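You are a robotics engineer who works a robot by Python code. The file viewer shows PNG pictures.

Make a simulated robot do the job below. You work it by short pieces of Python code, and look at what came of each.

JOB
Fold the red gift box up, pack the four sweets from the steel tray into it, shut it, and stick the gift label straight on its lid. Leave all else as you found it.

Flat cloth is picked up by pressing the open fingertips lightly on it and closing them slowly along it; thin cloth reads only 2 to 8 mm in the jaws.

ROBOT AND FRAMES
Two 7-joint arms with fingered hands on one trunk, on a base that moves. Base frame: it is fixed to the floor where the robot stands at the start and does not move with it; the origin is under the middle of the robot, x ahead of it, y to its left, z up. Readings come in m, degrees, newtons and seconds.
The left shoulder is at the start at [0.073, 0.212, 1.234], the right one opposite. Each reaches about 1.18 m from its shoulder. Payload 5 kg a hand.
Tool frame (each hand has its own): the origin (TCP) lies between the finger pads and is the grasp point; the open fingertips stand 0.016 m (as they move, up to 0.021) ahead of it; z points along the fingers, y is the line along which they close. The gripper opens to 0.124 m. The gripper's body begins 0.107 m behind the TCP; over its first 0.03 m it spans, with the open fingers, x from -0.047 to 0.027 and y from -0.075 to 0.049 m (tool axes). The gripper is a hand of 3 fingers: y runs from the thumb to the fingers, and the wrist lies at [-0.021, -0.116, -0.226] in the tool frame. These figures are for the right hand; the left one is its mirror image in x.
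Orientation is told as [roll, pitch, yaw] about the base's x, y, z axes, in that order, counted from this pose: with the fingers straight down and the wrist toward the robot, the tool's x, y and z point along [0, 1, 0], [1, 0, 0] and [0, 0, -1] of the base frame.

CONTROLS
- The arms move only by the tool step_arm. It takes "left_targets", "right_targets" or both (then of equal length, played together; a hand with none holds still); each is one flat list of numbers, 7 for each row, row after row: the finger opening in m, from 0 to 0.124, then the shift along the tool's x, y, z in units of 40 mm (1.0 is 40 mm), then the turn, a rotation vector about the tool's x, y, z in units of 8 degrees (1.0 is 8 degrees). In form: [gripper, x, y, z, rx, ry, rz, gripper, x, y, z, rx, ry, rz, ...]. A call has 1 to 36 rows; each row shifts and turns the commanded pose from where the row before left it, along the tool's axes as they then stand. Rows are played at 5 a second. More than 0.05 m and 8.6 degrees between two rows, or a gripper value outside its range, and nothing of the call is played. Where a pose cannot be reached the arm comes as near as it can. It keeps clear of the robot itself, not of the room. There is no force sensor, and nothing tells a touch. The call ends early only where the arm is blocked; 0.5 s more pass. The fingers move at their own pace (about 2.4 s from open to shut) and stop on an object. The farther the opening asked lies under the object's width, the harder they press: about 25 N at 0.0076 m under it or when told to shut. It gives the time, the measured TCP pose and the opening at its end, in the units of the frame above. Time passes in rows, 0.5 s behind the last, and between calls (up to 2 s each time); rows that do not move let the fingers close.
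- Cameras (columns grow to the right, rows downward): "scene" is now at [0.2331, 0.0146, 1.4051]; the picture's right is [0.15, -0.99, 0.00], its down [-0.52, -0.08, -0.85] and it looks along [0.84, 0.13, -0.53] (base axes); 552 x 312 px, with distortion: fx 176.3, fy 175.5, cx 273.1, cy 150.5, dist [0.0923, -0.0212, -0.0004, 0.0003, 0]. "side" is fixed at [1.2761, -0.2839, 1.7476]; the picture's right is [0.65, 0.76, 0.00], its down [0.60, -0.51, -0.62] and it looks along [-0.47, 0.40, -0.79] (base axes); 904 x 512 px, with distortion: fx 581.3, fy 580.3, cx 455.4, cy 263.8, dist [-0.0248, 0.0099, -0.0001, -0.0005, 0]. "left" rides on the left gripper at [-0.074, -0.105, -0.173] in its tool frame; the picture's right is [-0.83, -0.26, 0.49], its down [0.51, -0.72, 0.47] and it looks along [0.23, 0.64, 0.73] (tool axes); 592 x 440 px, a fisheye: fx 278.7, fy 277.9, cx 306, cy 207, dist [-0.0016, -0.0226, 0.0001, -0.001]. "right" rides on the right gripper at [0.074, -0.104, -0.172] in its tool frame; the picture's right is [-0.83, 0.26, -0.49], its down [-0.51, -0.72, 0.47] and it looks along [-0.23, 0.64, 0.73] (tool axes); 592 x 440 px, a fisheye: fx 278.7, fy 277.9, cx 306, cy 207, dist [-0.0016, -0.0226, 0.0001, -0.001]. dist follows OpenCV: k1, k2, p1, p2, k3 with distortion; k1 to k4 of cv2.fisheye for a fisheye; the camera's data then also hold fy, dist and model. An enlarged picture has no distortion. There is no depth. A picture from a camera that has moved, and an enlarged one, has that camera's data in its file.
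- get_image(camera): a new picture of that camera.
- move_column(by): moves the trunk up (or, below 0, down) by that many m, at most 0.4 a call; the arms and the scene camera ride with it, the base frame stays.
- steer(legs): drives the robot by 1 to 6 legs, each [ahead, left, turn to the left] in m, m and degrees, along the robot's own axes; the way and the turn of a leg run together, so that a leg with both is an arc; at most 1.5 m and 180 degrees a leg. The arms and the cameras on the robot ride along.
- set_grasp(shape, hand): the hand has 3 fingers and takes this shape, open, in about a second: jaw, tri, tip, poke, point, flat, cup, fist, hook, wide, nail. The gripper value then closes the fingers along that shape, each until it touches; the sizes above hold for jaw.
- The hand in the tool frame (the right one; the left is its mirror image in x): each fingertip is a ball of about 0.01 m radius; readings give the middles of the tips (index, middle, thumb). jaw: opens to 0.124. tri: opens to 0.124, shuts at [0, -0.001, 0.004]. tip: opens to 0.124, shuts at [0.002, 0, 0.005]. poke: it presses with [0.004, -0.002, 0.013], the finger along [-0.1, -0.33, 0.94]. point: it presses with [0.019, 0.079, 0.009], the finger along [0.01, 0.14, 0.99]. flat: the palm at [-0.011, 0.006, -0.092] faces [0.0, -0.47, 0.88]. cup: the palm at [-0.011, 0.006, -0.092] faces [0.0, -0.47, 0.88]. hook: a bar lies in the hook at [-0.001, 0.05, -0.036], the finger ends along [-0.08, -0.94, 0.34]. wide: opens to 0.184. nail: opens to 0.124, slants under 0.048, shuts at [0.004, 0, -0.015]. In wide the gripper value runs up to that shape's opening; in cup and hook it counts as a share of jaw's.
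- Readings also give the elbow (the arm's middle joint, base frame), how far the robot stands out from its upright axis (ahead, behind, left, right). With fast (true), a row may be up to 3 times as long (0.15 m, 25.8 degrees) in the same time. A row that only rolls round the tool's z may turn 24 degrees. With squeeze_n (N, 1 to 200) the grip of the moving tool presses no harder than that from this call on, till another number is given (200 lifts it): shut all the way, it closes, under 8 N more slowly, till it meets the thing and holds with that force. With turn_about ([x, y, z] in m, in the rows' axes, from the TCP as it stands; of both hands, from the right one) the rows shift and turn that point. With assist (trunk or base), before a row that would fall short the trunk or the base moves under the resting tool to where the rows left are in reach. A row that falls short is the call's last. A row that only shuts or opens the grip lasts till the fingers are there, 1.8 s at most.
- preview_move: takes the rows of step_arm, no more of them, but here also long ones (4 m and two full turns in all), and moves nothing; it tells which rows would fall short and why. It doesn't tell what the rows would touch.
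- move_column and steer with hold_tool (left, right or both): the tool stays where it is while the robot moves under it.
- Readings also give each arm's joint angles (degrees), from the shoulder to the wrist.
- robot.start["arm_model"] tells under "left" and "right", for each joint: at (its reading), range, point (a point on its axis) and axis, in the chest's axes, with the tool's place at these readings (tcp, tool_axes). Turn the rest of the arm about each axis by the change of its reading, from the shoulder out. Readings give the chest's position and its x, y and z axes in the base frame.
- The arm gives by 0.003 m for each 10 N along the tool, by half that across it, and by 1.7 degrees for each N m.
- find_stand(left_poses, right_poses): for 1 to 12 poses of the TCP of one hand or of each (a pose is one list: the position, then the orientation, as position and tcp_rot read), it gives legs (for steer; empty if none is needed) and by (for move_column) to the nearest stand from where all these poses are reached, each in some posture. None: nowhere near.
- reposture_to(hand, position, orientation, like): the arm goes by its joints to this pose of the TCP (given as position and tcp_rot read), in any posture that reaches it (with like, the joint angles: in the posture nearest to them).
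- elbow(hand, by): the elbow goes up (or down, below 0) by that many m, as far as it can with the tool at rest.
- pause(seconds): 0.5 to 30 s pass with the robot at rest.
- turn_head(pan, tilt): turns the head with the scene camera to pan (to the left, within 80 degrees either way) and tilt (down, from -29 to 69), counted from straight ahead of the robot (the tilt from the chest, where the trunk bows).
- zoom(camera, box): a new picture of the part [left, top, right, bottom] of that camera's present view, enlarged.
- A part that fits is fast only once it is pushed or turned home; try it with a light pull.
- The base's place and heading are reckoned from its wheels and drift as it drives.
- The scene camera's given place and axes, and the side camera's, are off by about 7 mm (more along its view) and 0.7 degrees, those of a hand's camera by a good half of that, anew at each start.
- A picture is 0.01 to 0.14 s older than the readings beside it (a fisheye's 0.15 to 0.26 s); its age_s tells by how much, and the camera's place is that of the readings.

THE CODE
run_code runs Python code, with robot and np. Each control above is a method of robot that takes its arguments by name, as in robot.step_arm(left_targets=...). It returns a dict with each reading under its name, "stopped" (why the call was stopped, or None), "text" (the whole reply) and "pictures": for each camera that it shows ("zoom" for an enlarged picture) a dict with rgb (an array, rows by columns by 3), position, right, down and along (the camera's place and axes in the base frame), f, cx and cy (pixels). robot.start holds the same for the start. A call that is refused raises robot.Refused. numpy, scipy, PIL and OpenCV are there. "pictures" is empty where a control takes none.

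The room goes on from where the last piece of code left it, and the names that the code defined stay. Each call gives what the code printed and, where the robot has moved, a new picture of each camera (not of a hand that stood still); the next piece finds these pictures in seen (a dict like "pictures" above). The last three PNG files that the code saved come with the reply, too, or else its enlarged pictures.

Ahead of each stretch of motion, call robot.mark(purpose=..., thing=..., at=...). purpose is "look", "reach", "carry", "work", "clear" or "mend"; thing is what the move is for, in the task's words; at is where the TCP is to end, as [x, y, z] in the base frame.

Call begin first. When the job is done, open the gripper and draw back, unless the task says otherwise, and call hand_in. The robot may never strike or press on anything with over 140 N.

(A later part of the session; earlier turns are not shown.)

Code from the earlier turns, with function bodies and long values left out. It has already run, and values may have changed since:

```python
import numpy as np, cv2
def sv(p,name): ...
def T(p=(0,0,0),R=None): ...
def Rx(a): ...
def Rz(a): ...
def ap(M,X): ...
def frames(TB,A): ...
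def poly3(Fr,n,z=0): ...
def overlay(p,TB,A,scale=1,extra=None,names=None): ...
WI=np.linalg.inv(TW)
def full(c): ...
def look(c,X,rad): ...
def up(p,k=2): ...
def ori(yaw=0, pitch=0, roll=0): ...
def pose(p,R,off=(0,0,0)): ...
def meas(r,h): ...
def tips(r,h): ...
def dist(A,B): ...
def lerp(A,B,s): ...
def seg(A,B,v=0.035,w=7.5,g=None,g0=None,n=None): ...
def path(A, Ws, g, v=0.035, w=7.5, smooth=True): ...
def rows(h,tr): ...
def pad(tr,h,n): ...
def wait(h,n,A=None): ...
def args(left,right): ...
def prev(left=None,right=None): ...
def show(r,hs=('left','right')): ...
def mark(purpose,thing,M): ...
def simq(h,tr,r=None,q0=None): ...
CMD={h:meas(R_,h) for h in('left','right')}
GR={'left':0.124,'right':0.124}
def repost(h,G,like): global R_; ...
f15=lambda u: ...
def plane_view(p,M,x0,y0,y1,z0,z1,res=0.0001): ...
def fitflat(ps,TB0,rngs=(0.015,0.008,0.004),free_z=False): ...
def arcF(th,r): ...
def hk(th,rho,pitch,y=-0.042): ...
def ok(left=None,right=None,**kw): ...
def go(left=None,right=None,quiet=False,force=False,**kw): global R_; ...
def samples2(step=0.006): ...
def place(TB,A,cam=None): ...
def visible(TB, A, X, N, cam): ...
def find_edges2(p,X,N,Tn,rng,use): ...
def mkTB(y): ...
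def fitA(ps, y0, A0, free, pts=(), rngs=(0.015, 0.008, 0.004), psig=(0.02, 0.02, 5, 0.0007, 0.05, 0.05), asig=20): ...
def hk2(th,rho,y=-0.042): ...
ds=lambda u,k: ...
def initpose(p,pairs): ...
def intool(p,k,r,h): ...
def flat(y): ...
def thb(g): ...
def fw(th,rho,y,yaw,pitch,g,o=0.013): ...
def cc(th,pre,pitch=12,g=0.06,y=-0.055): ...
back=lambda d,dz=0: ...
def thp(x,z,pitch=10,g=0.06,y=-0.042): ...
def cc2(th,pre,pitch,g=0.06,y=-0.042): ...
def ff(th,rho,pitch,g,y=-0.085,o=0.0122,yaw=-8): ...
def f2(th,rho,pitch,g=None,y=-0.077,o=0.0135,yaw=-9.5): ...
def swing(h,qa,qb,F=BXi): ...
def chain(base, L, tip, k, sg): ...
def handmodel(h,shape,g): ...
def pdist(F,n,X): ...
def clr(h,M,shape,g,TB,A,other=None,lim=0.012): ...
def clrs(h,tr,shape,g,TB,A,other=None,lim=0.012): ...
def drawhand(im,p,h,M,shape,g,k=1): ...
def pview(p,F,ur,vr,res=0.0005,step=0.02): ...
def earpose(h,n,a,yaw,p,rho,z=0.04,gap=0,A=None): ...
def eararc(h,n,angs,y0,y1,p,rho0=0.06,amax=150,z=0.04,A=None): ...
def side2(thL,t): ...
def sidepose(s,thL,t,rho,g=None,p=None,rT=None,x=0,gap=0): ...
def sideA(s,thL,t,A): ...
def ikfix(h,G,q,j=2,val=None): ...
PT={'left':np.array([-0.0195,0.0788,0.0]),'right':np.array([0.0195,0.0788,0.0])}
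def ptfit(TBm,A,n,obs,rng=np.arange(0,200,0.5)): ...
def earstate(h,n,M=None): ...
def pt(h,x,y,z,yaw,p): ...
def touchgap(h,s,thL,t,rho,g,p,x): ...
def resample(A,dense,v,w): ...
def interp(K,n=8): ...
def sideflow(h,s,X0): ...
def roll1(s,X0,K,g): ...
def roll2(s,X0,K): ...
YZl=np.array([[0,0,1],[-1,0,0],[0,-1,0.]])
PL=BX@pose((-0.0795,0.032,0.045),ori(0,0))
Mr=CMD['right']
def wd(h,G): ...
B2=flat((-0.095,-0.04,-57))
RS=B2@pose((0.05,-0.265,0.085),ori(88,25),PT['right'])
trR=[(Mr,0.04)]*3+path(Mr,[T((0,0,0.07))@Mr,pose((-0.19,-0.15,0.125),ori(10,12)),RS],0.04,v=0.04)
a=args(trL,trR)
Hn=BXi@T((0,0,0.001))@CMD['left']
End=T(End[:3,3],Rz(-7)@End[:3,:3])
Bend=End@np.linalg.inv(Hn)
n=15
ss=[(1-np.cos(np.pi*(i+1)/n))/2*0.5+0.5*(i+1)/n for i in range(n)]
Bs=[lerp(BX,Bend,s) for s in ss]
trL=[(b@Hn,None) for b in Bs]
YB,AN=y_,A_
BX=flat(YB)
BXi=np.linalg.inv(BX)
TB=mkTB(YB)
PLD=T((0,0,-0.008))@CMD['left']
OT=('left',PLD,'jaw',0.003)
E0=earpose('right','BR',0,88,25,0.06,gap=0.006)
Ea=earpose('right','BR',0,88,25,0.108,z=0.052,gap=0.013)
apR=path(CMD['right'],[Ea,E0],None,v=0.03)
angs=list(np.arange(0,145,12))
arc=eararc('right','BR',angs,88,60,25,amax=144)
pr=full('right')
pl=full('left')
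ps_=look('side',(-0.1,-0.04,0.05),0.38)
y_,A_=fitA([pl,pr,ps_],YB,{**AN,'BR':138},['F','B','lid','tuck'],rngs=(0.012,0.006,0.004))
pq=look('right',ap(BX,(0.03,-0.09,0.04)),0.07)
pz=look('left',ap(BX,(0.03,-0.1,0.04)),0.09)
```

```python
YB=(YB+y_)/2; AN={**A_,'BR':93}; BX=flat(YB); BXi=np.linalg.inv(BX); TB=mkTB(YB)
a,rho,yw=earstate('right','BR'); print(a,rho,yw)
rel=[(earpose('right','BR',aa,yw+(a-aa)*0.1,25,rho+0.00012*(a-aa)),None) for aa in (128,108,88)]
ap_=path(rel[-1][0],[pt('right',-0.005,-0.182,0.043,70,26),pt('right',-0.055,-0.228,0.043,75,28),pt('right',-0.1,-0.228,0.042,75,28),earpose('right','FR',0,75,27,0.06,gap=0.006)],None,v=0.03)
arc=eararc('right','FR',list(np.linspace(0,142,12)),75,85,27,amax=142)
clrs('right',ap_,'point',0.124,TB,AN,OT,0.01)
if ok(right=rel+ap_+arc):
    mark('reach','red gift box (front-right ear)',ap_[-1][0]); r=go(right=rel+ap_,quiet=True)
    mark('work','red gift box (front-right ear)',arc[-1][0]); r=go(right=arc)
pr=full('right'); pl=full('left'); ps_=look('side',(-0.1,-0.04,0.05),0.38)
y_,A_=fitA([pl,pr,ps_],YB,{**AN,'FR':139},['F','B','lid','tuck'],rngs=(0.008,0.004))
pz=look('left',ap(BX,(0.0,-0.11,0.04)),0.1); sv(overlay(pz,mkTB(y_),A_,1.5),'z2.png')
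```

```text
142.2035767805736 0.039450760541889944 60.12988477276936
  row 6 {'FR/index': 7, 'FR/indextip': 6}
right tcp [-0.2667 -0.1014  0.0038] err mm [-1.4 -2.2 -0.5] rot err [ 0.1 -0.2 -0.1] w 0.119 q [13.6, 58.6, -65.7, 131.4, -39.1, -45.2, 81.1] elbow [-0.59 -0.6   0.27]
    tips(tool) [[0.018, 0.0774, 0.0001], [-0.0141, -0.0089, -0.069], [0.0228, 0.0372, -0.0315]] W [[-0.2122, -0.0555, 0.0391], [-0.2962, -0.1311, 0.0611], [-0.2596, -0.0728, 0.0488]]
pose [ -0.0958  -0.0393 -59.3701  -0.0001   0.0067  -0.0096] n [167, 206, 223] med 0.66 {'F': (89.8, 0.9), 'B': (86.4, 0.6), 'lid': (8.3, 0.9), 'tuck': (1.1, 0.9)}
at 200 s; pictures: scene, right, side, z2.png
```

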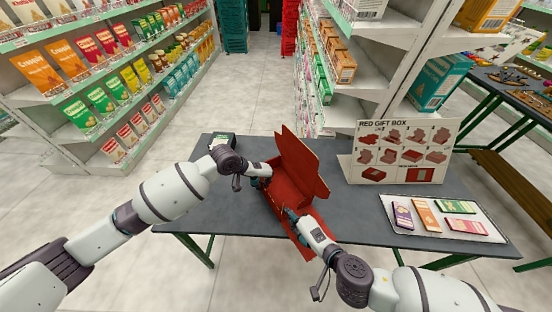

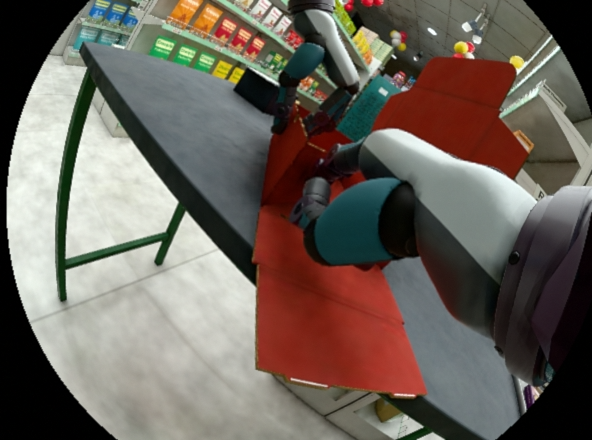

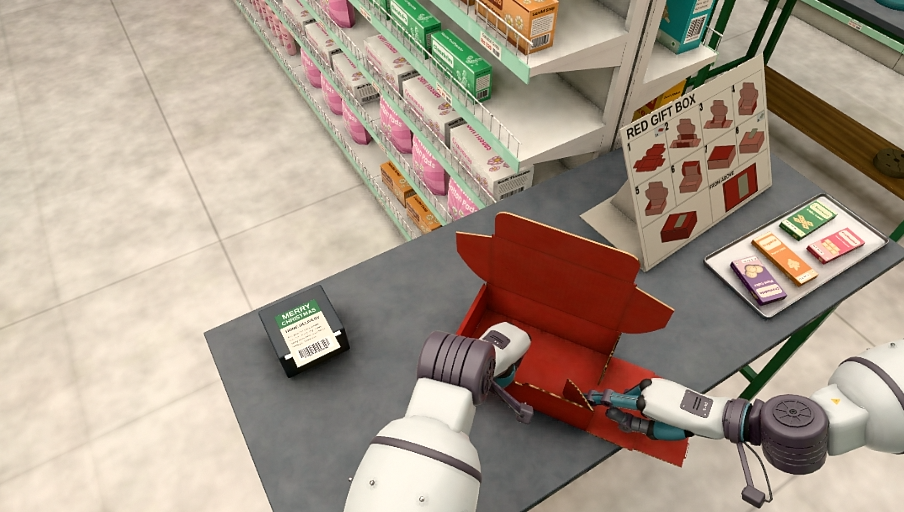

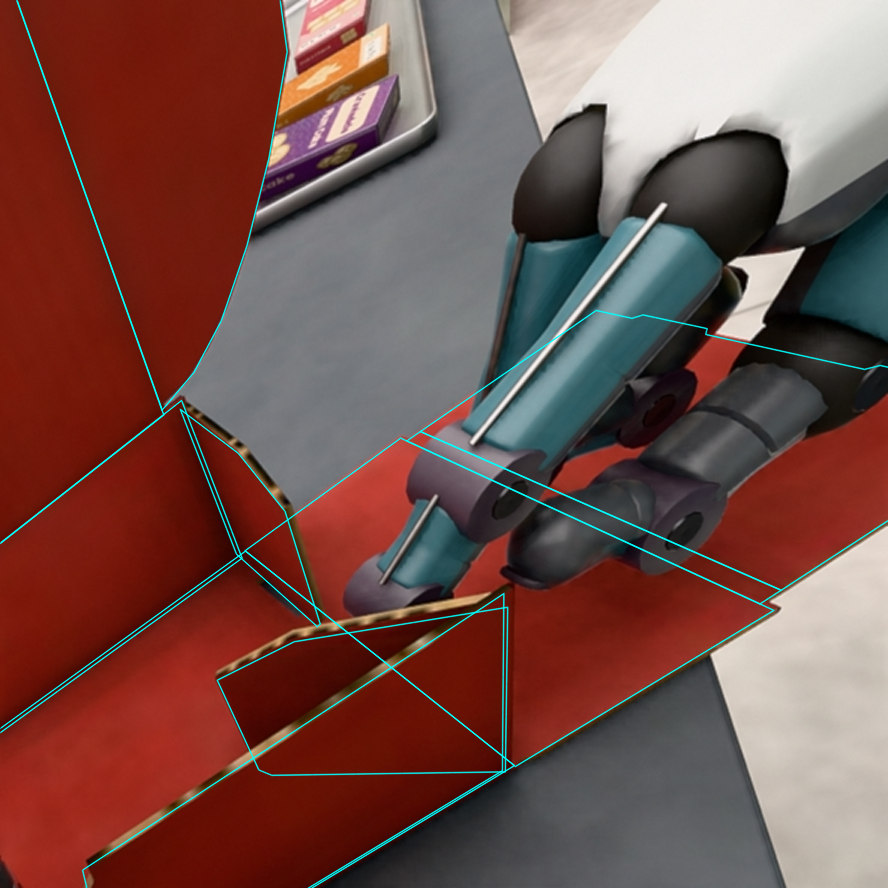

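```python
YB=(YB+y_)/2; AN={**A_,'BR':93,'FR':93}; BX=flat(YB); BXi=np.linalg.inv(BX); TB=mkTB(YB)
a,rho,yw=earstate('right','FR'); print(a,rho,yw)
rel=[(earpose('right','FR',aa,yw,27,rho+0.00012*(a-aa)),None) for aa in (125,105,85)]
RS=pt('right',-0.035,-0.285,0.068,90,35)
out=path(rel[-1][0],[pt('right',-0.035,-0.19,0.052,86,29),RS],None,v=0.04)
clrs('right',out,'point',0.124,TB,AN,OT,0.012); print(clr('right',RS,'jaw',0.124,TB,AN,OT,0.03),np.round((BXi@RS)[:3,3],3))
if ok(right=rel+out):
    mark('reach','red gift box (right side wall)',RS); r=go(right=rel+out)
    r=robot.set_grasp(shape='jaw',hand='right'); R_=r; GR['right']=0.124; show(r,['right'])
pr=full('right'); pl=full('left'); ps_=look('side',(-0.1,-0.04,0.05),0.38)
y_,A_=fitA([pl,pr,ps_],YB,AN,['F','B','lid','tuck'],rngs=(0.008,0.004))
pz=look('left',ap(BX,(0.0,-0.11,0.04)),0.1); sv(overlay(pz,mkTB(y_),A_,1.5),'z2.png')
pz=look('side',ap(BX,(0.0,-0.24,0.0)),0.13); sv(pview(pz,flat(y_)@T((0,0,-0.002)),(-0.16,0.16),(-0.32,-0.1),0.0004),'z1.png')
```

```text
143.32096542365085 0.034766785660986226 84.98777953704153
{} [-0.016 -0.35   0.023]
right tcp [-0.4067 -0.2027  0.0229] err mm [-1.6  1.1  0.1] rot err [-0.1 -0.2  0.3] w 0.0 q [-6.9, 77.9, -65.8, 133.8, -86.9, -46.8, 119.9] elbow [-0.65 -0.68  0.42]
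    tips(tool) [[0.0191, 0.0784, 0.0], [-0.0141, -0.0089, -0.069], [0.0228, 0.0372, -0.0315]] W [[-0.3615, -0.1532, 0.0679], [-0.4399, -0.2387, 0.0742], [-0.4079, -0.1767, 0.07]]
right tcp [-0.4078 -0.2029  0.0231] err mm [-2.6  0.9  0.3] rot err [-0.  -0.   0.2] w 0.1124 q [-6.8, 77.8, -65.8, 133.7, -87.0, -46.8, 120.0] elbow [-0.65 -0.68  0.42]
    tips(tool) [[0.009, 0.0715, 0.0034], [-0.0145, 0.061, 0.0055], [0.0021, -0.0635, 0.0047]] W [[-0.3604, -0.1641, 0.0613], [-0.3547, -0.1881, 0.0535], [-0.4512, -0.2263, -0.0172]]
pose [ -0.0964  -0.0389 -59.3741   0.0014   0.0007   0.0038] n [189, 219, 247] med 0.38 {'F': (89.8, 0.9), 'B': (86.7, 0.5), 'lid': (7.8, 0.8), 'tuck': (2.0, 0.7)}
at 205 s; pictures: scene, right, side, z2.png, z1.png
```

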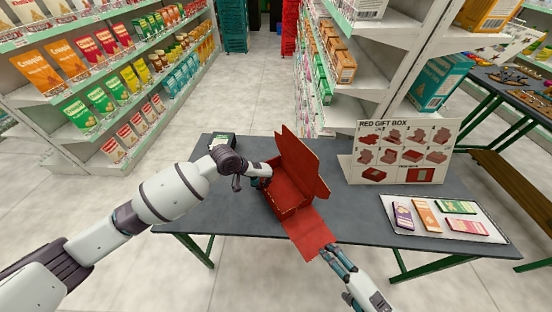

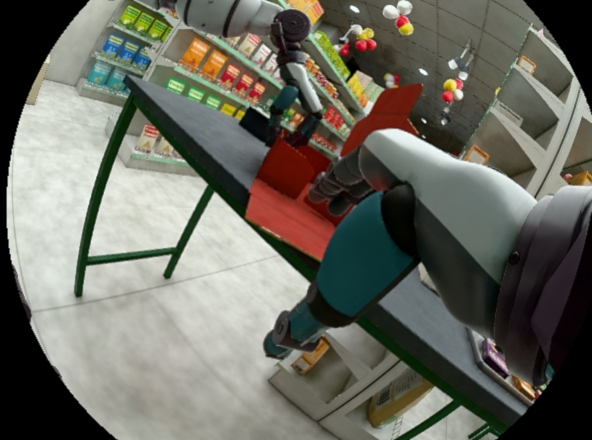

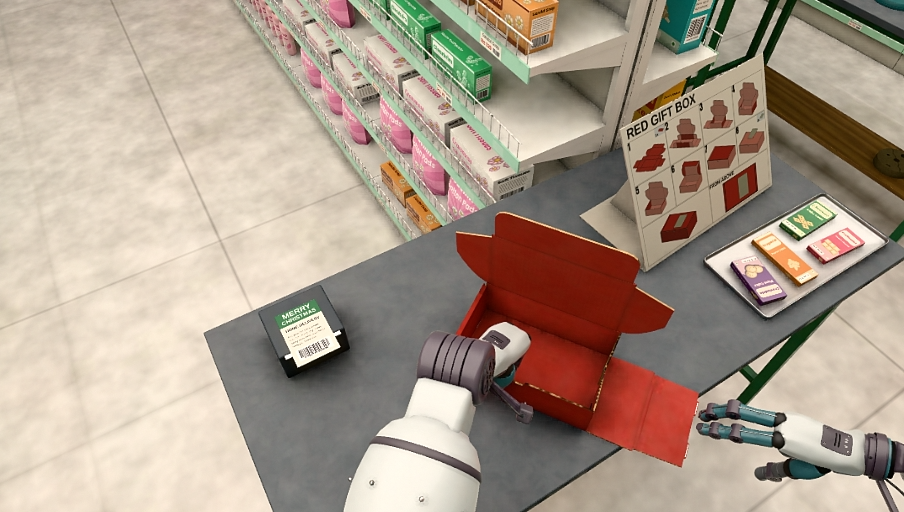

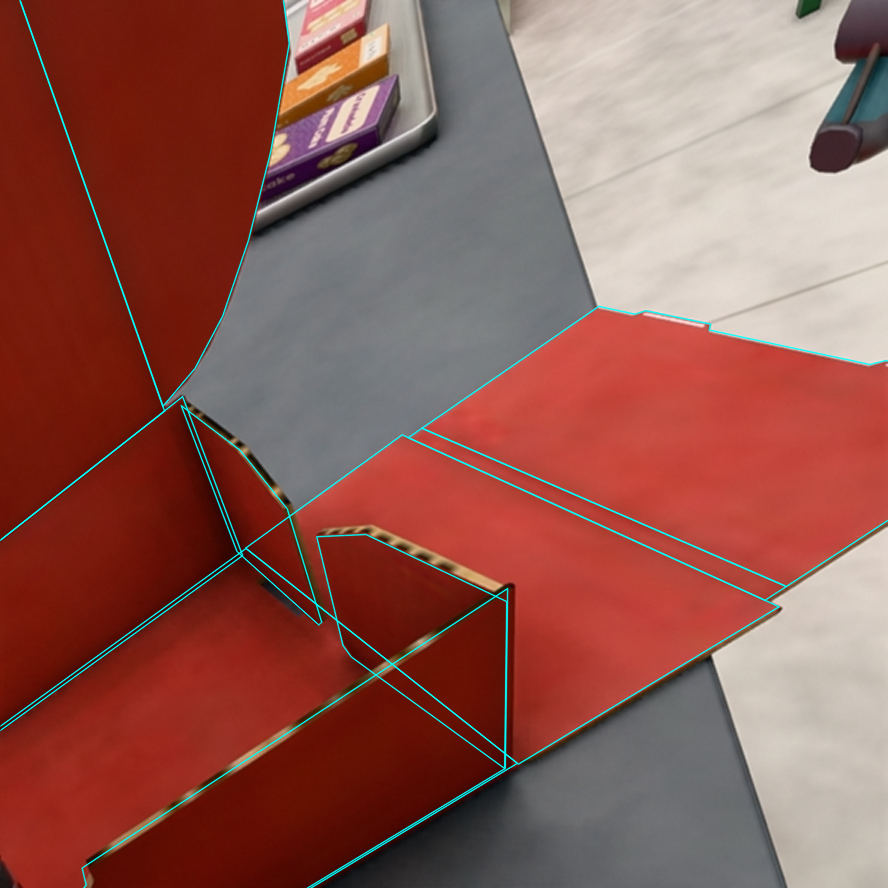

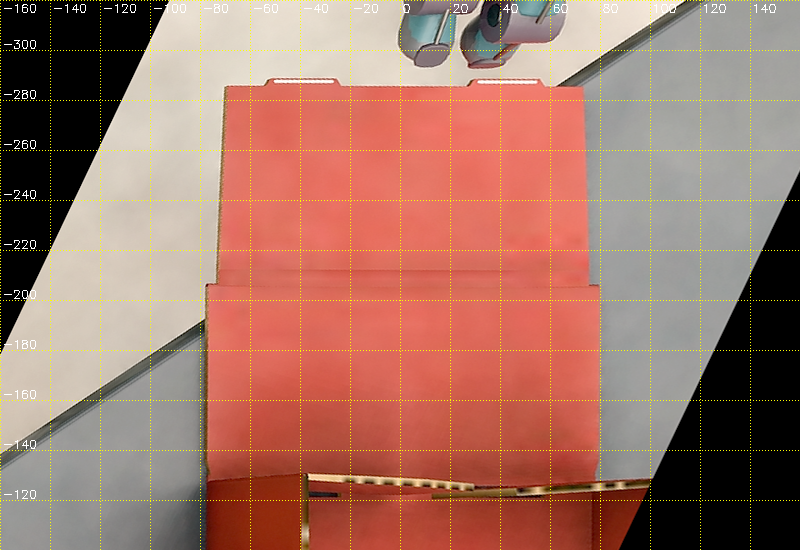

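```python
X0=-0.022; G0=0.064
K1=[(0,0,0.058,66),(15,2,0.058,66),(30,5,0.058,65),(50,8,0.058,63),(70,11,0.058,60),(86,14,0.059,56),(90,28,0.060,52),(90,50,0.060,46),(90,75,0.060,38.5),(90,95,0.059,30)]
d1=[];st1=[]
for thL,t,rho,p_ in interp(K1,4):
    gp=touchgap('right','R',thL,t,rho,G0,p_,X0) if thL+t<80 else 0
    d1.append((sidepose('R',thL,t,rho,G0,p_,x=X0,gap=gp)[0],G0)); st1.append((thL,t))
S0=T((0,0,-0.007))@d1[0][0]
apR=path(CMD['right'],[BX@pose((X0,-0.33,0.025),ori(90,50),(0,0.055,0.005)),BX@T((0,-0.05,-0.006))@BXi@S0,S0],G0,v=0.025,w=6)
trS,idx=resample(S0,d1,0.022,6); print(len(apR),len(trS))
gs=np.maximum(G0,0.124-0.01*np.arange(0,len(apR)))
clrs('right',[(M,g) for (M,_),g in zip(apR,gs)],'jaw',0.124,TB,AN,OT,0.008)
def sdist(tr,sts,G):
    for (M,g),s_ in zip(tr,sts):
        t=ap(BXi@M,thb(G)); print(np.round(s_),'thumb u,z',round(-t[1],4),round(t[2],3))
sdist(trS[-7:],[st1[k] for k in idx[-7:]],G0)
prev(right=apR+trS)
q=np.array(R_['right_joint angles'])
for G in (S0,trS[5][0],trS[10][0],trS[-1][0]): q,el,e=ikfix('right',G,q); print(np.round(q))
```

```text
8 17
  row 7 {'Ri/index': 6, 'Ri/middle': 6}
[79. 12.] thumb u,z 0.2024 0.066
[86. 14.] thumb u,z 0.1834 0.071
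[90. 28.] thumb u,z 0.1646 0.074
[90. 50.] thumb u,z 0.1492 0.069
[90. 69.] thumb u,z 0.1391 0.06
[90. 86.] thumb u,z 0.1358 0.05
[90. 95.] thumb u,z 0.1378 0.044
preview 25 every row is in reach
right fingertips at the last pose, as now bent (base frame): [[1.043, 0.125, 0.922], [1.034, 0.148, 0.922], [1.158, 0.178, 0.852]]
[  -3.   53.  -66.   98. -128.  -67.  152.]
[  -2.   64.  -66.  119. -117.  -60.  141.]
[  9.  64. -66. 129. -96. -48. 126.]
[ 25.  58. -66. 132. -25. -41.  73.]
at 207 s; pictures: scene, side
```

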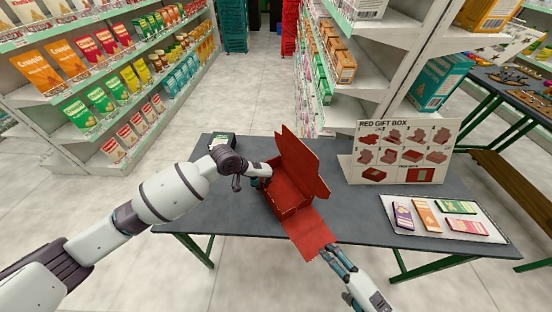

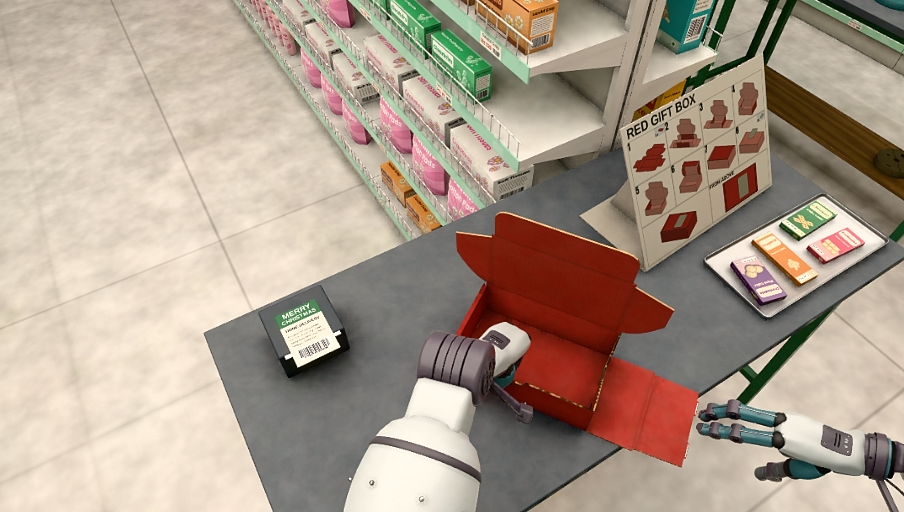

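```python
K1[-3:]=[(90,50,0.060,44.5),(90,75,0.060,35),(90,95,0.059,28.5)]
d1=[];st1=[]
for thL,t,rho,p_ in interp(K1,4):
    gp=touchgap('right','R',thL,t,rho,G0,p_,X0) if thL+t<80 else 0
    d1.append((sidepose('R',thL,t,rho,G0,p_,x=X0,gap=gp)[0],G0)); st1.append((thL,t))
trS,idx=resample(S0,d1,0.022,6); sdist(trS[-5:],[st1[k] for k in idx[-5:]],G0)
k=[i for i,j in enumerate(idx) if st1[j][0]>85][0]+1
if ok(right=apR+trS):
    mark('reach','red gift box (right side wall, from below)',S0); r=go(right=apR)
    mark('work','red gift box (right side wall up)',trS[k-1][0]); r=go(right=trS[:k])
A2=sideA('R',*st1[idx[k-1]],AN); print(st1[idx[k-1]])
pz=look('left',ap(BX,(0,-0.13,0.07)),0.12); sv(overlay(pz,TB,A2,1.5),'z1.png')
```

```text
[90. 33.] thumb u,z 0.1612 0.073
[90. 50.] thumb u,z 0.1503 0.071
[90. 63.] thumb u,z 0.1433 0.065
[90. 80.] thumb u,z 0.1391 0.058
[90. 95.] thumb u,z 0.1388 0.046
right tcp [-0.359  -0.1685 -0.0771] err mm [-2.2 -0.8 -0.1] rot err [-0.1 -0.3  0.1] w 0.0632 q [0.4, 54.4, -70.3, 98.7, -125.8, -68.6, 150.4] elbow [-0.66 -0.58  0.25]
    tips(tool) [[0.0092, 0.0414, 0.0051], [-0.0158, 0.0405, 0.0053], [0.0004, -0.043, 0.0039]] W [[-0.3455, -0.1495, -0.0414], [-0.3328, -0.1711, -0.0421], [-0.371, -0.1753, -0.1181]]
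right tcp [-0.2443 -0.1001  0.1101] err mm [-0.2  0.8  0.9] rot err [-0.1 -0.   0.1] w 0.0645 q [6.2, 61.8, -58.7, 130.3, -88.1, -40.7, 119.0] elbow [-0.62 -0.62  0.3 ]
    tips(tool) [[0.0089, 0.0419, 0.0049], [-0.0152, 0.0416, 0.0051], [0.0004, -0.043, 0.0039]] W [[-0.225, -0.0783, 0.1418], [-0.2127, -0.099, 0.1415], [-0.2627, -0.1107, 0.0724]]
(np.float64(87.52499999999999), np.float64(16.080269607843135))
at 215 s; pictures: scene, right, side, z1.png
```

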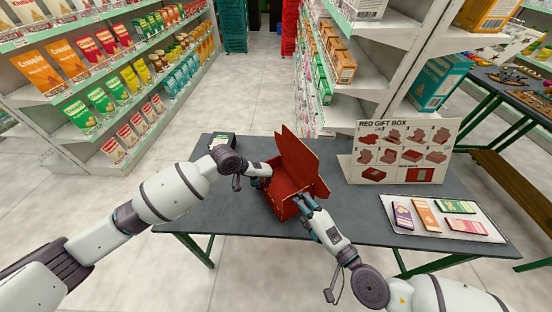

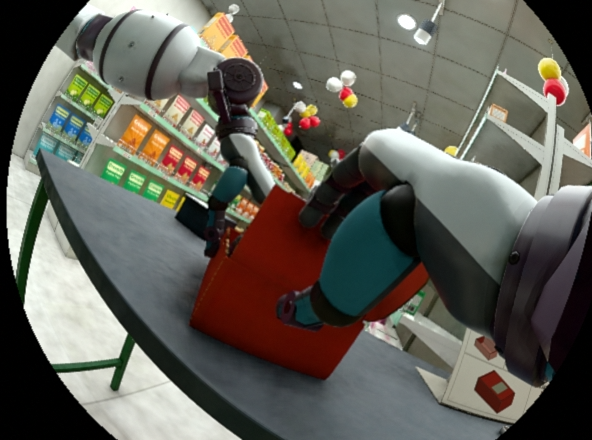

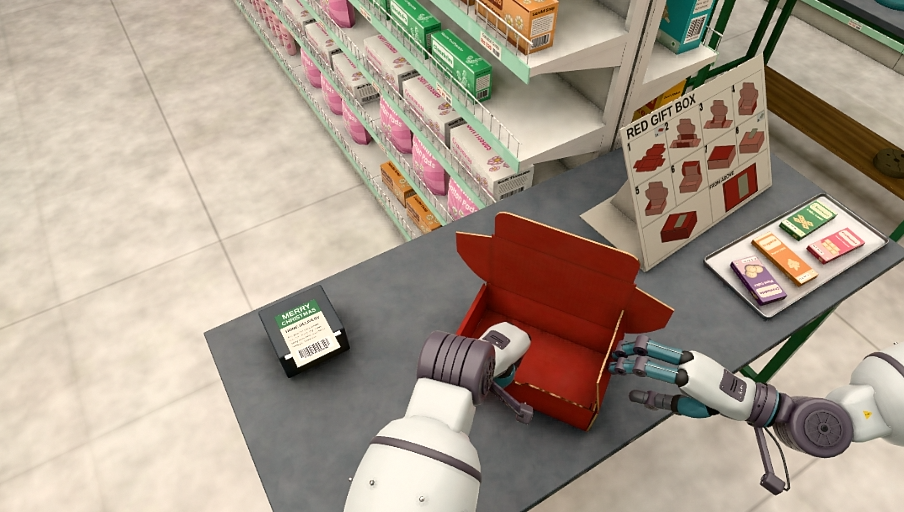

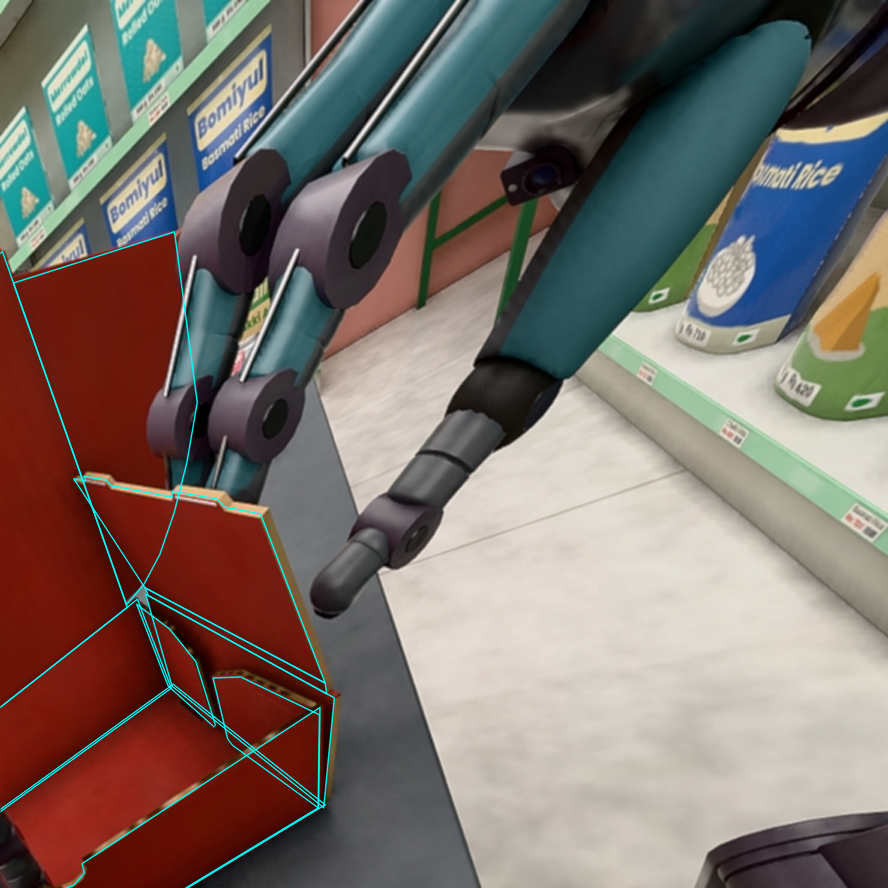

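```python
d3,st3=roll2('R',X0,[(90,95,0.059,0.047),(90,120,0.055,0.043),(90,140,0.052,0.039),(90,155,0.050,0.037)])
tr3,idx3=resample(trS[-1][0],d3,0.011,4)
print([(np.round(st3[k_][1]),round(float(g),3)) for k_,(M,g) in zip(idx3,tr3)], sidepose('R',90,155,0.05,rT=0.037)[1:])
tr=trS[k:]+tr3
if ok(right=tr): mark('work','red gift box (right inner wall over)',tr[-1][0]); r=go(right=tr,squeeze_n=50)
print(np.round(ap(BXi,tips(R_,'right')),4))
A2=sideA('R',90,152,AN)
pz=look('left',ap(BX,(0,-0.11,0.05)),0.1); sv(overlay(pz,TB,A2,1.5,names=['base','R','Ri']),'z1.png')
```

```text
[(np.float64(108.0), 0.062), (np.float64(114.0), 0.059), (np.float64(120.0), 0.054), (np.float64(131.0), 0.049), (np.float64(140.0), 0.043), (np.float64(148.0), 0.036), (np.float64(155.0), 0.029)] (np.float64(0.029140150403742567), np.float64(1.7611039765675933))
right tcp [-0.2085 -0.0781  0.0384] err mm [-1.5  0.9 -1.2] rot err [0.1 0.  0.2] w 0.0415 q [46.1, 54.0, -76.7, 130.9, 17.8, -60.5, 53.7] elbow [-0.44 -0.58  0.31]
    tips(tool) [[0.0091, 0.0292, 0.005], [-0.0152, 0.0314, 0.006], [0.0005, -0.0295, 0.0027]] W [[-0.188, -0.0553, 0.0343], [-0.1736, -0.075, 0.0333], [-0.234, -0.0927, 0.0347]]
[[-0.0327 -0.087   0.0343]
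 [-0.0084 -0.0847  0.0333]
 [-0.0239 -0.1457  0.0347]]
at 218 s; pictures: scene, right, side, z1.png
```

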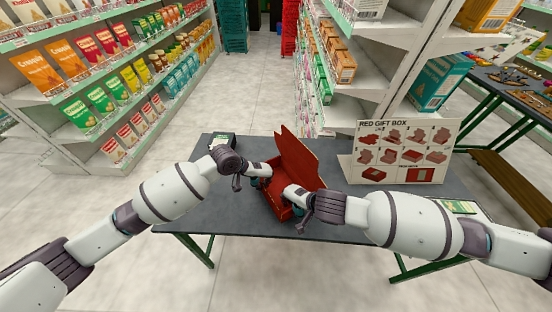

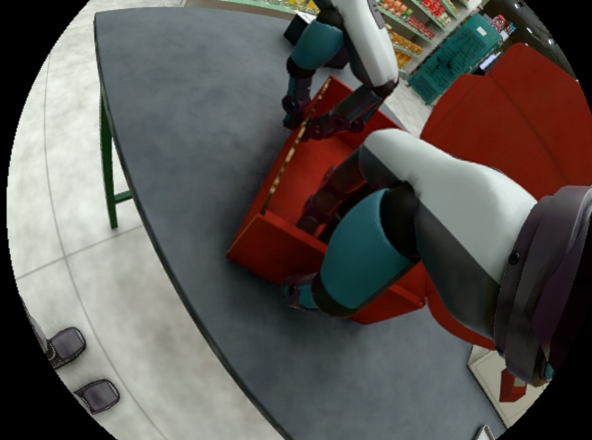

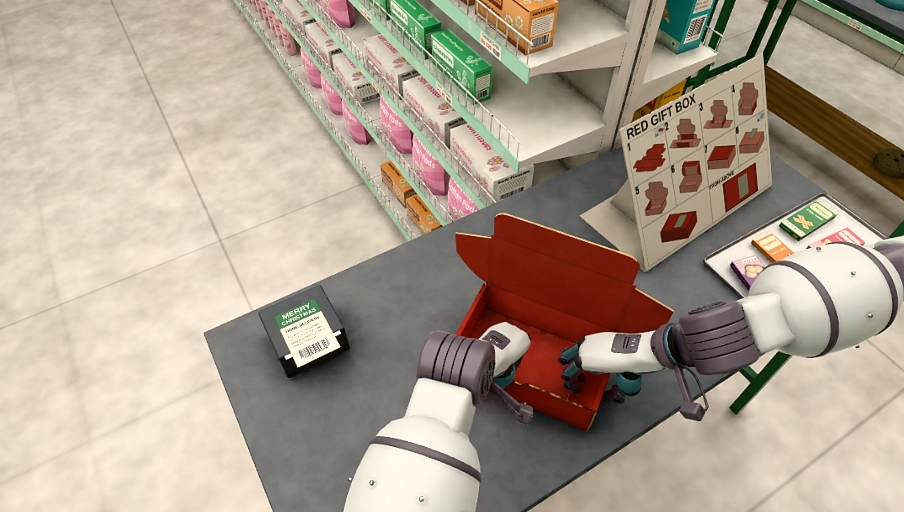

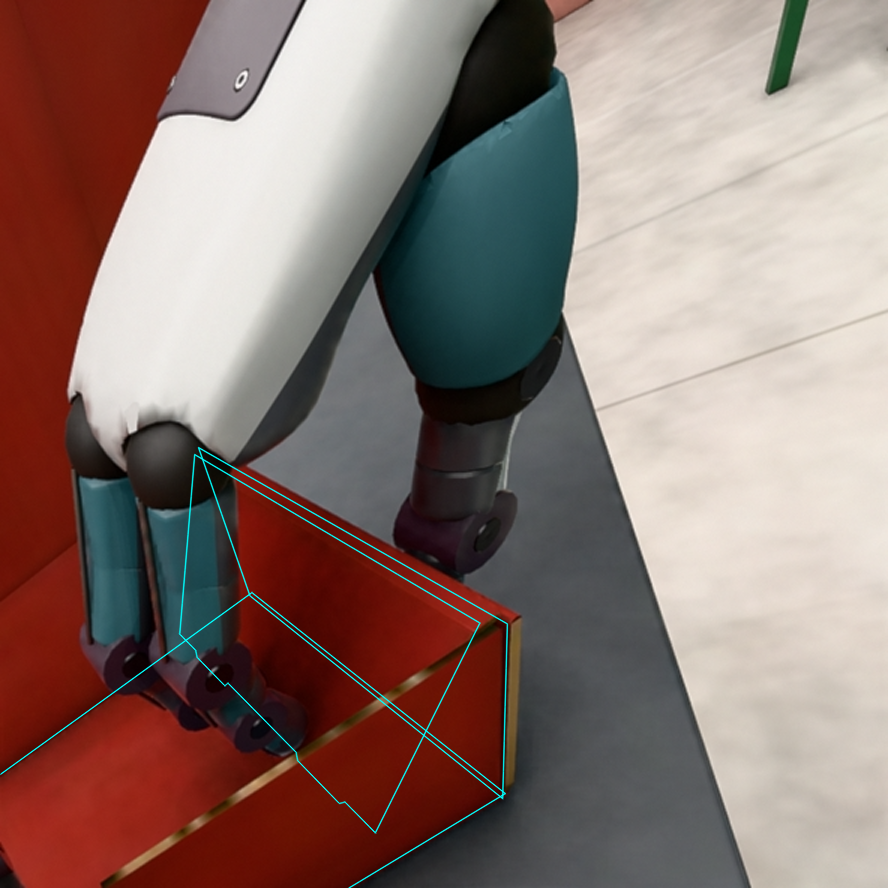

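```python
n=11; tr=[]
u0=-(BXi@CMD['right'])[1,3]; z0=(BXi@CMD['right'])[2,3]; print(u0,z0)
for i in range(n):
    s=(i+1)/n; tr.append((BX@pose((X0,-(u0+(0.1255-u0)*s),z0+0.0015*s),ori(90,1.8+14*s**1.3)),0.0))
tr+=[(tr[-1][0],0.0)]*2
if ok(right=tr): r=go(right=tr,squeeze_n=50)
print(np.round(ap(BXi,tips(R_,'right')),4))
pz=look('left',ap(BX,(0,-0.11,0.03)),0.08); sv(overlay(pz,TB,sideA('R',90,180,AN),1.5,names=['base','Ri']),'z1.png')
pz3=look('left',ap(BX,(-0.075,-0.122,0.07)),0.02)
sv(pview(pz3,BX@T((-0.0735,0,0),YZl),(0.105,0.14),(-0.09,-0.06),0.00005,0.005),'z2.png')
```

```text
0.11546678964777296 0.039568432232841885
right tcp [-0.2151 -0.0836  0.0401] err mm [ 0.6  0.5 -1. ] rot err [-0.   0.2 -0.1] w 0.0194 q [35.4, 58.3, -73.5, 132.9, -4.5, -49.6, 63.1] elbow [-0.5  -0.6   0.31]
    tips(tool) [[0.009, 0.0196, 0.0055], [-0.0143, 0.0198, 0.0049], [0.0022, -0.0155, 0.0011]] W [[-0.2021, -0.0655, 0.04], [-0.1902, -0.0856, 0.0406], [-0.2288, -0.0891, 0.0348]]
[[-0.0311 -0.1044  0.04  ]
 [-0.0078 -0.1044  0.0406]
 [-0.0243 -0.1394  0.0348]]
at 221 s; pictures: scene, right, side, z1.png, z2.png
```

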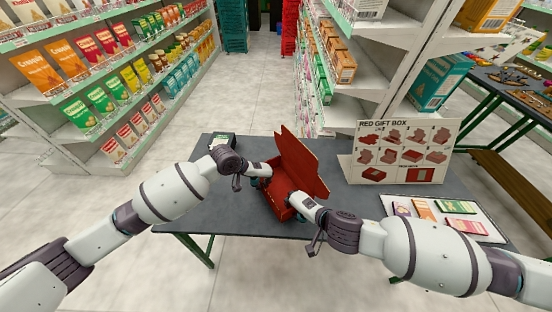

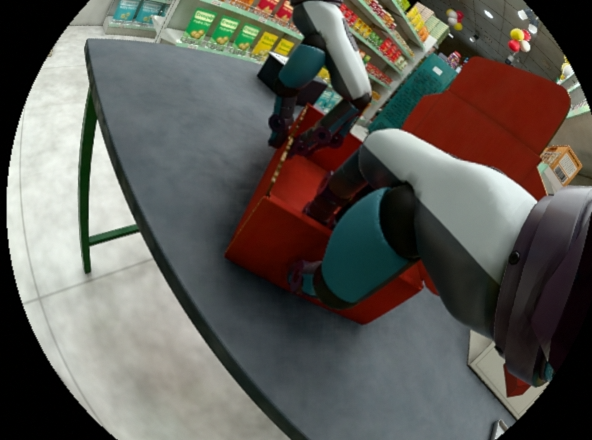

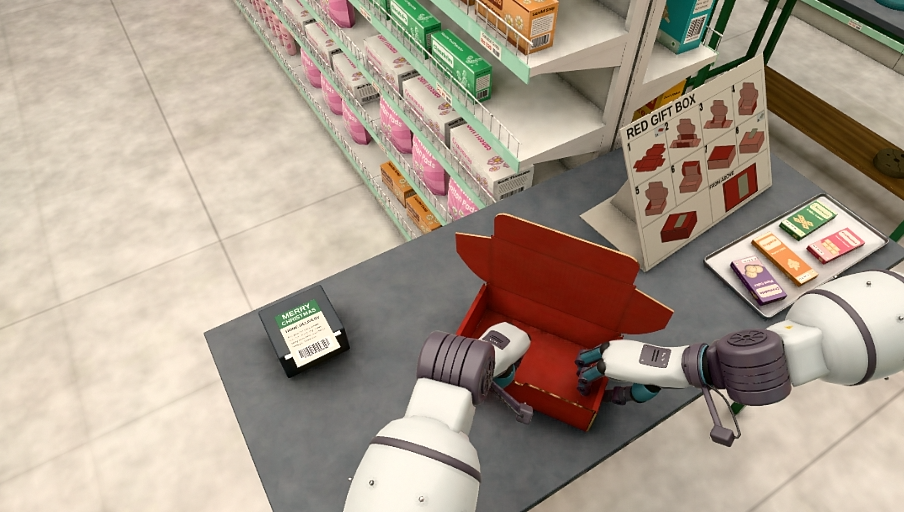

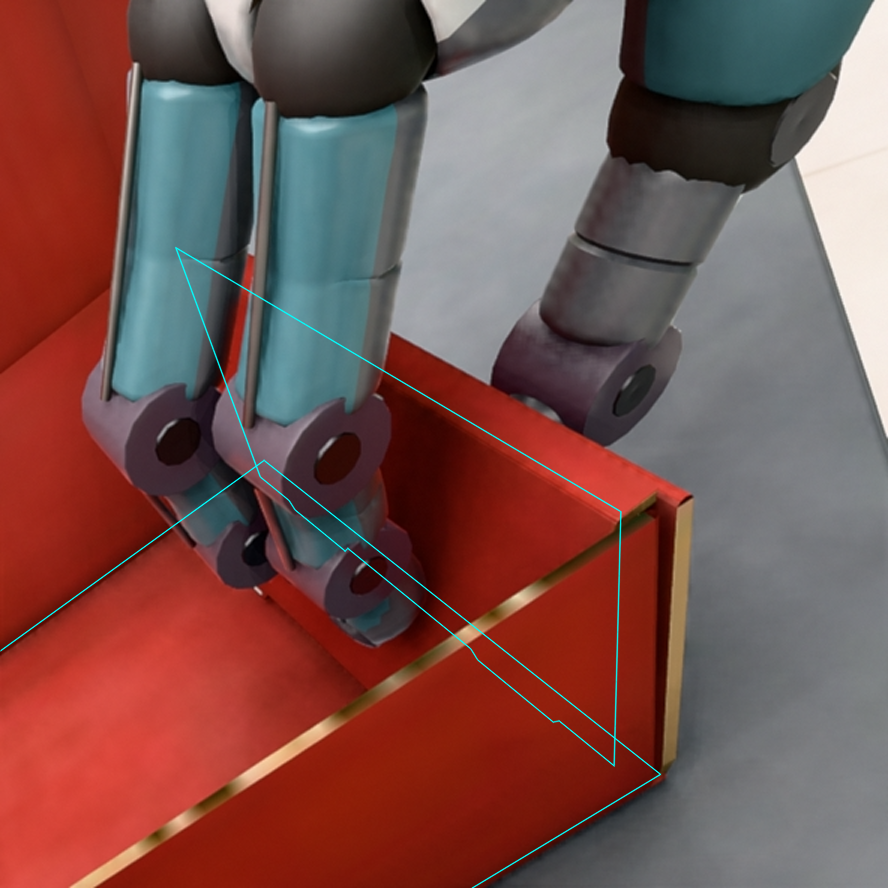

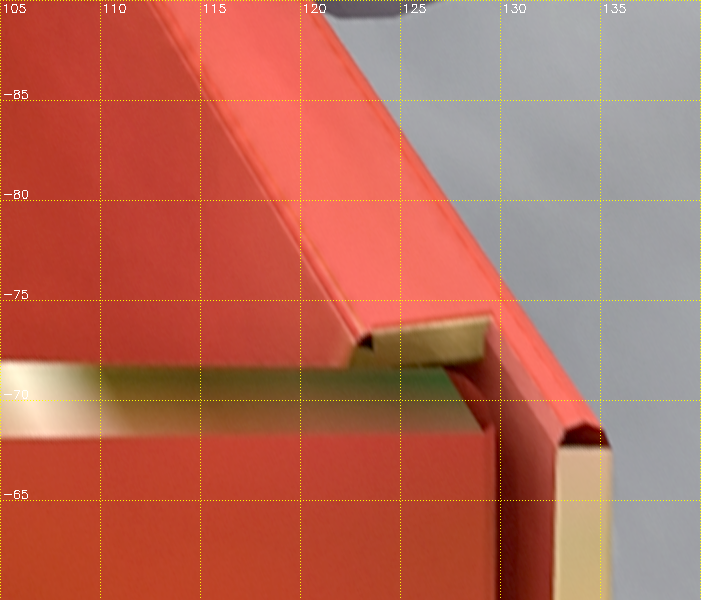

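```python
pz=look('left',ap(BX,(0,-0.11,0.03)),0.08); sv(overlay(pz,TB,sideA('R',90,180,AN),1.5,names=['base','Ri']),'z1.png')
pz3=look('left',ap(BX,(-0.075,-0.122,0.07)),0.02)
sv(pview(pz3,BX@T((-0.0735,0,0),YZl),(0.105,0.14),(-0.09,-0.06),0.00005,0.005),'z2.png')
```

```text
at 221 s; pictures: z1.png, z2.png
```

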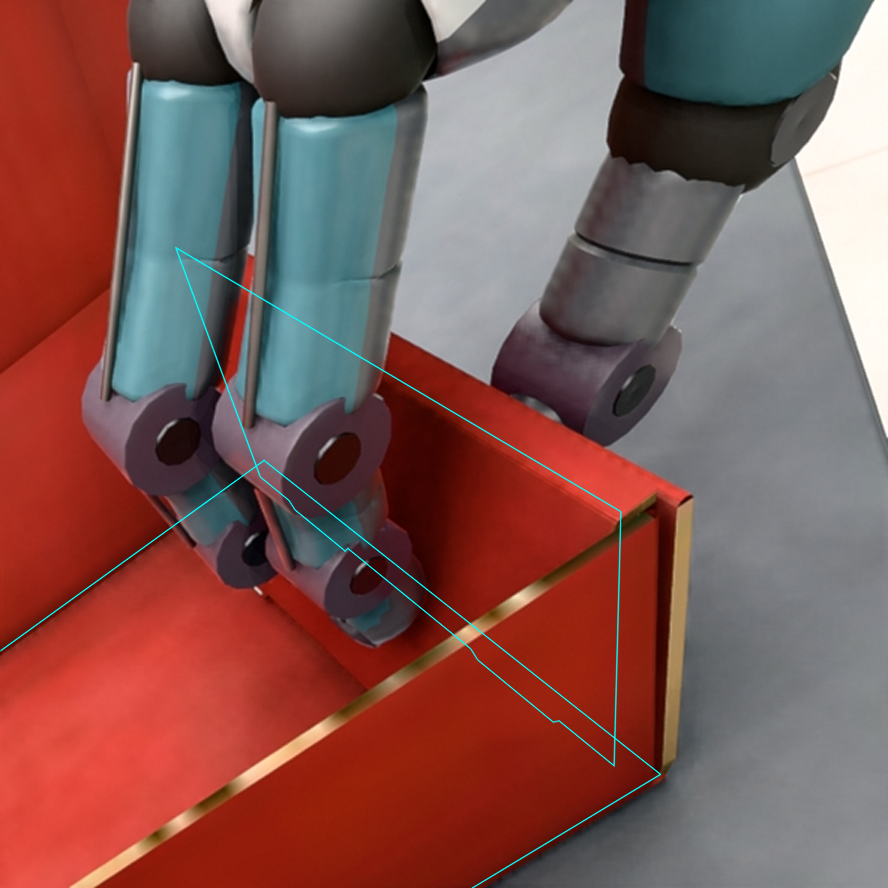

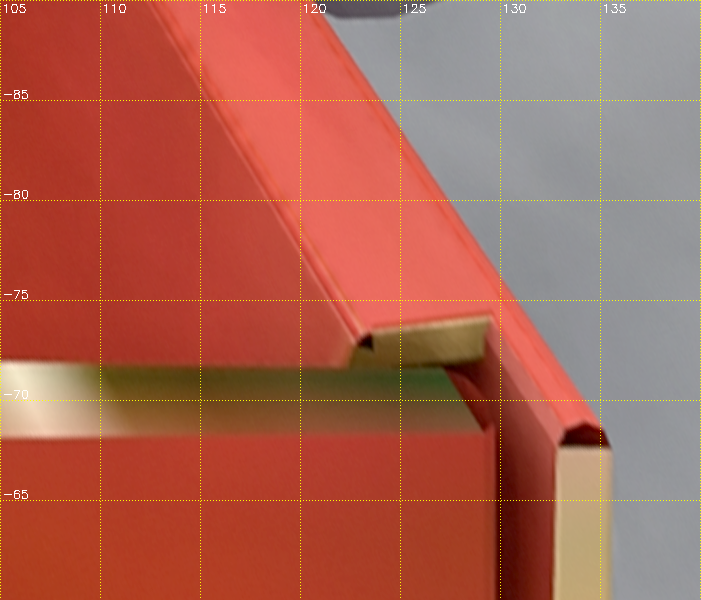

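```python
M0=CMD['right']; tl=BXi@M0; piv=ap(tl,(0,-0.0155,0.001))
tr=[(BX@T(piv+[0,-0.00025*a,0])@T(R=Rx(a))@T(-piv)@tl,0.0) for a in (2,4,6,8)]
print(np.round(ap(BXi@tr[-1][0],(0,0.02,0.004)),4),np.round(ap(tl,(0,0.02,0.004)),4))
tr+=[(tr[-1][0],0.0)]*3
if ok(right=tr): r=go(right=tr,squeeze_n=60)
print(np.round(ap(BXi,tips(R_,'right')),4))
pz=look('left',ap(BX,(0,-0.11,0.03)),0.08); sv(overlay(pz,TB,sideA('R',90,180,AN),1.5,names=['base','Ri']),'z1.png')
pz3=look('left',ap(BX,(-0.075,-0.122,0.07)),0.02)
sv(pview(pz3,BX@T((-0.0735,0,0),YZl),(0.105,0.14),(-0.09,-0.06),0.00005,0.005),'z2.png')
```

```text
[-0.022  -0.1085  0.0475] [-0.022  -0.1052  0.0427]
right tcp [-0.2176 -0.0853  0.0412] err mm [ 0.5  0.2 -1.9] rot err [-0.3  0.5  0.1] w 0.0174 q [28.5, 59.4, -70.4, 132.5, -18.7, -44.0, 70.1] elbow [-0.53 -0.61  0.3 ]
    tips(tool) [[0.009, 0.0196, 0.006], [-0.0154, 0.0217, 0.0066], [0.0008, -0.014, 0.0025]] W [[-0.2047, -0.0671, 0.0434], [-0.1904, -0.087, 0.0436], [-0.2282, -0.0907, 0.0333]]
[[-0.031  -0.1074  0.0434]
 [-0.0066 -0.1052  0.0436]
 [-0.0227 -0.1397  0.0333]]
at 224 s; pictures: scene, right, side, z1.png, z2.png
```

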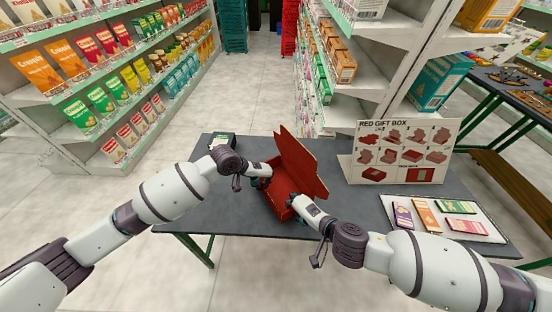

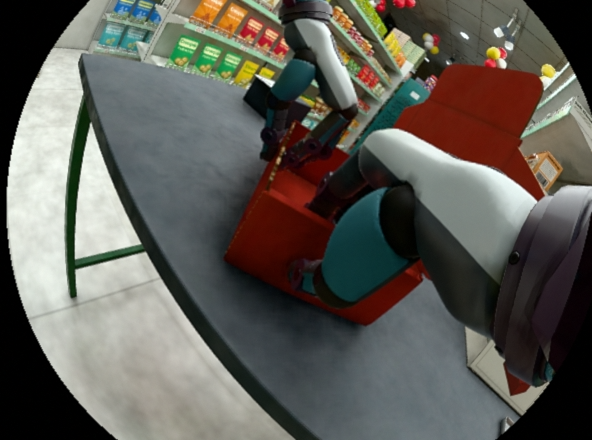

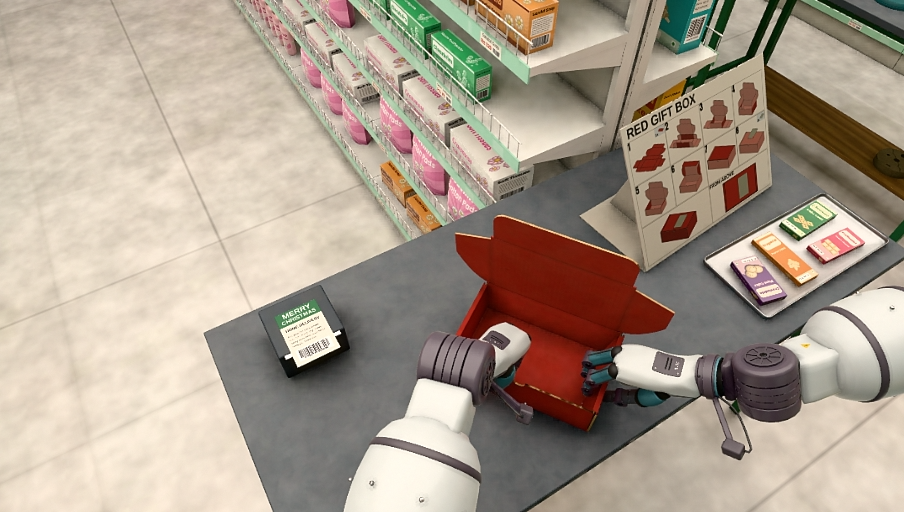

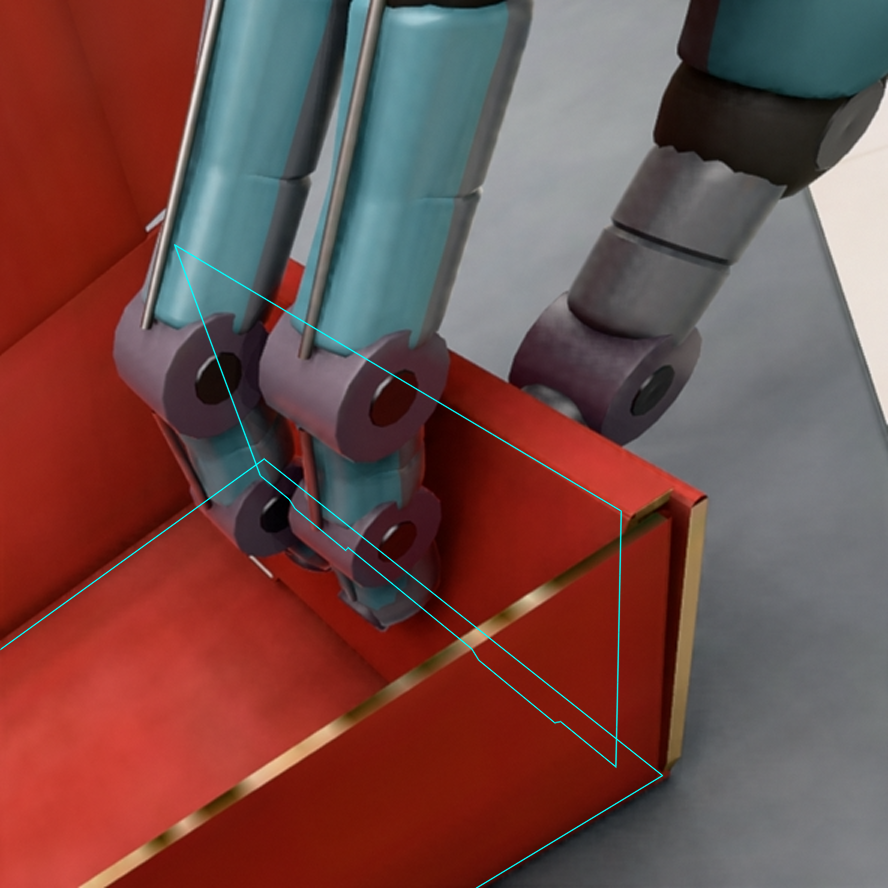

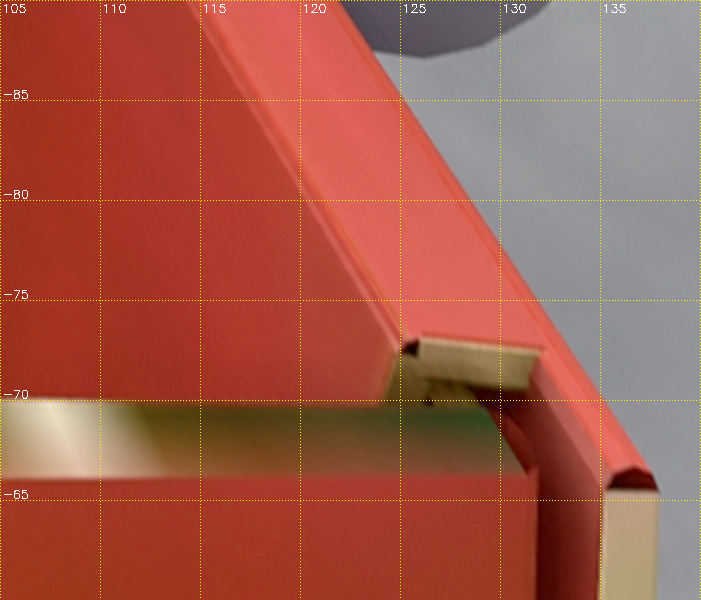

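```python
pz=look('left',ap(BX,(0,-0.11,0.0)),0.06); sv(pview(pz,BX@T((0,0,0.0005)),(-0.03,0.09),(-0.135,-0.07),0.000125,0.01),'z1.png')
pz3=look('left',ap(BX,(-0.075,-0.122,0.07)),0.02)
sv(pview(pz3,BX@T((-0.0735,0,0),YZl),(0.105,0.14),(-0.09,-0.06),0.00005,0.005),'z2.png')
r=robot.preview_move(right_targets=rows('right',wait('right',1)))
t=r['text'].split('(base frame):')[1].split('\n')[0]; print(np.round(ap(BXi@WI,np.array(eval(t))),4))
```

```text
[[-0.0324 -0.1105  0.0453]
 [-0.0068 -0.1105  0.0463]
 [-0.0231 -0.1396  0.0353]]
at 225 s; pictures: scene, side, z1.png, z2.png
```

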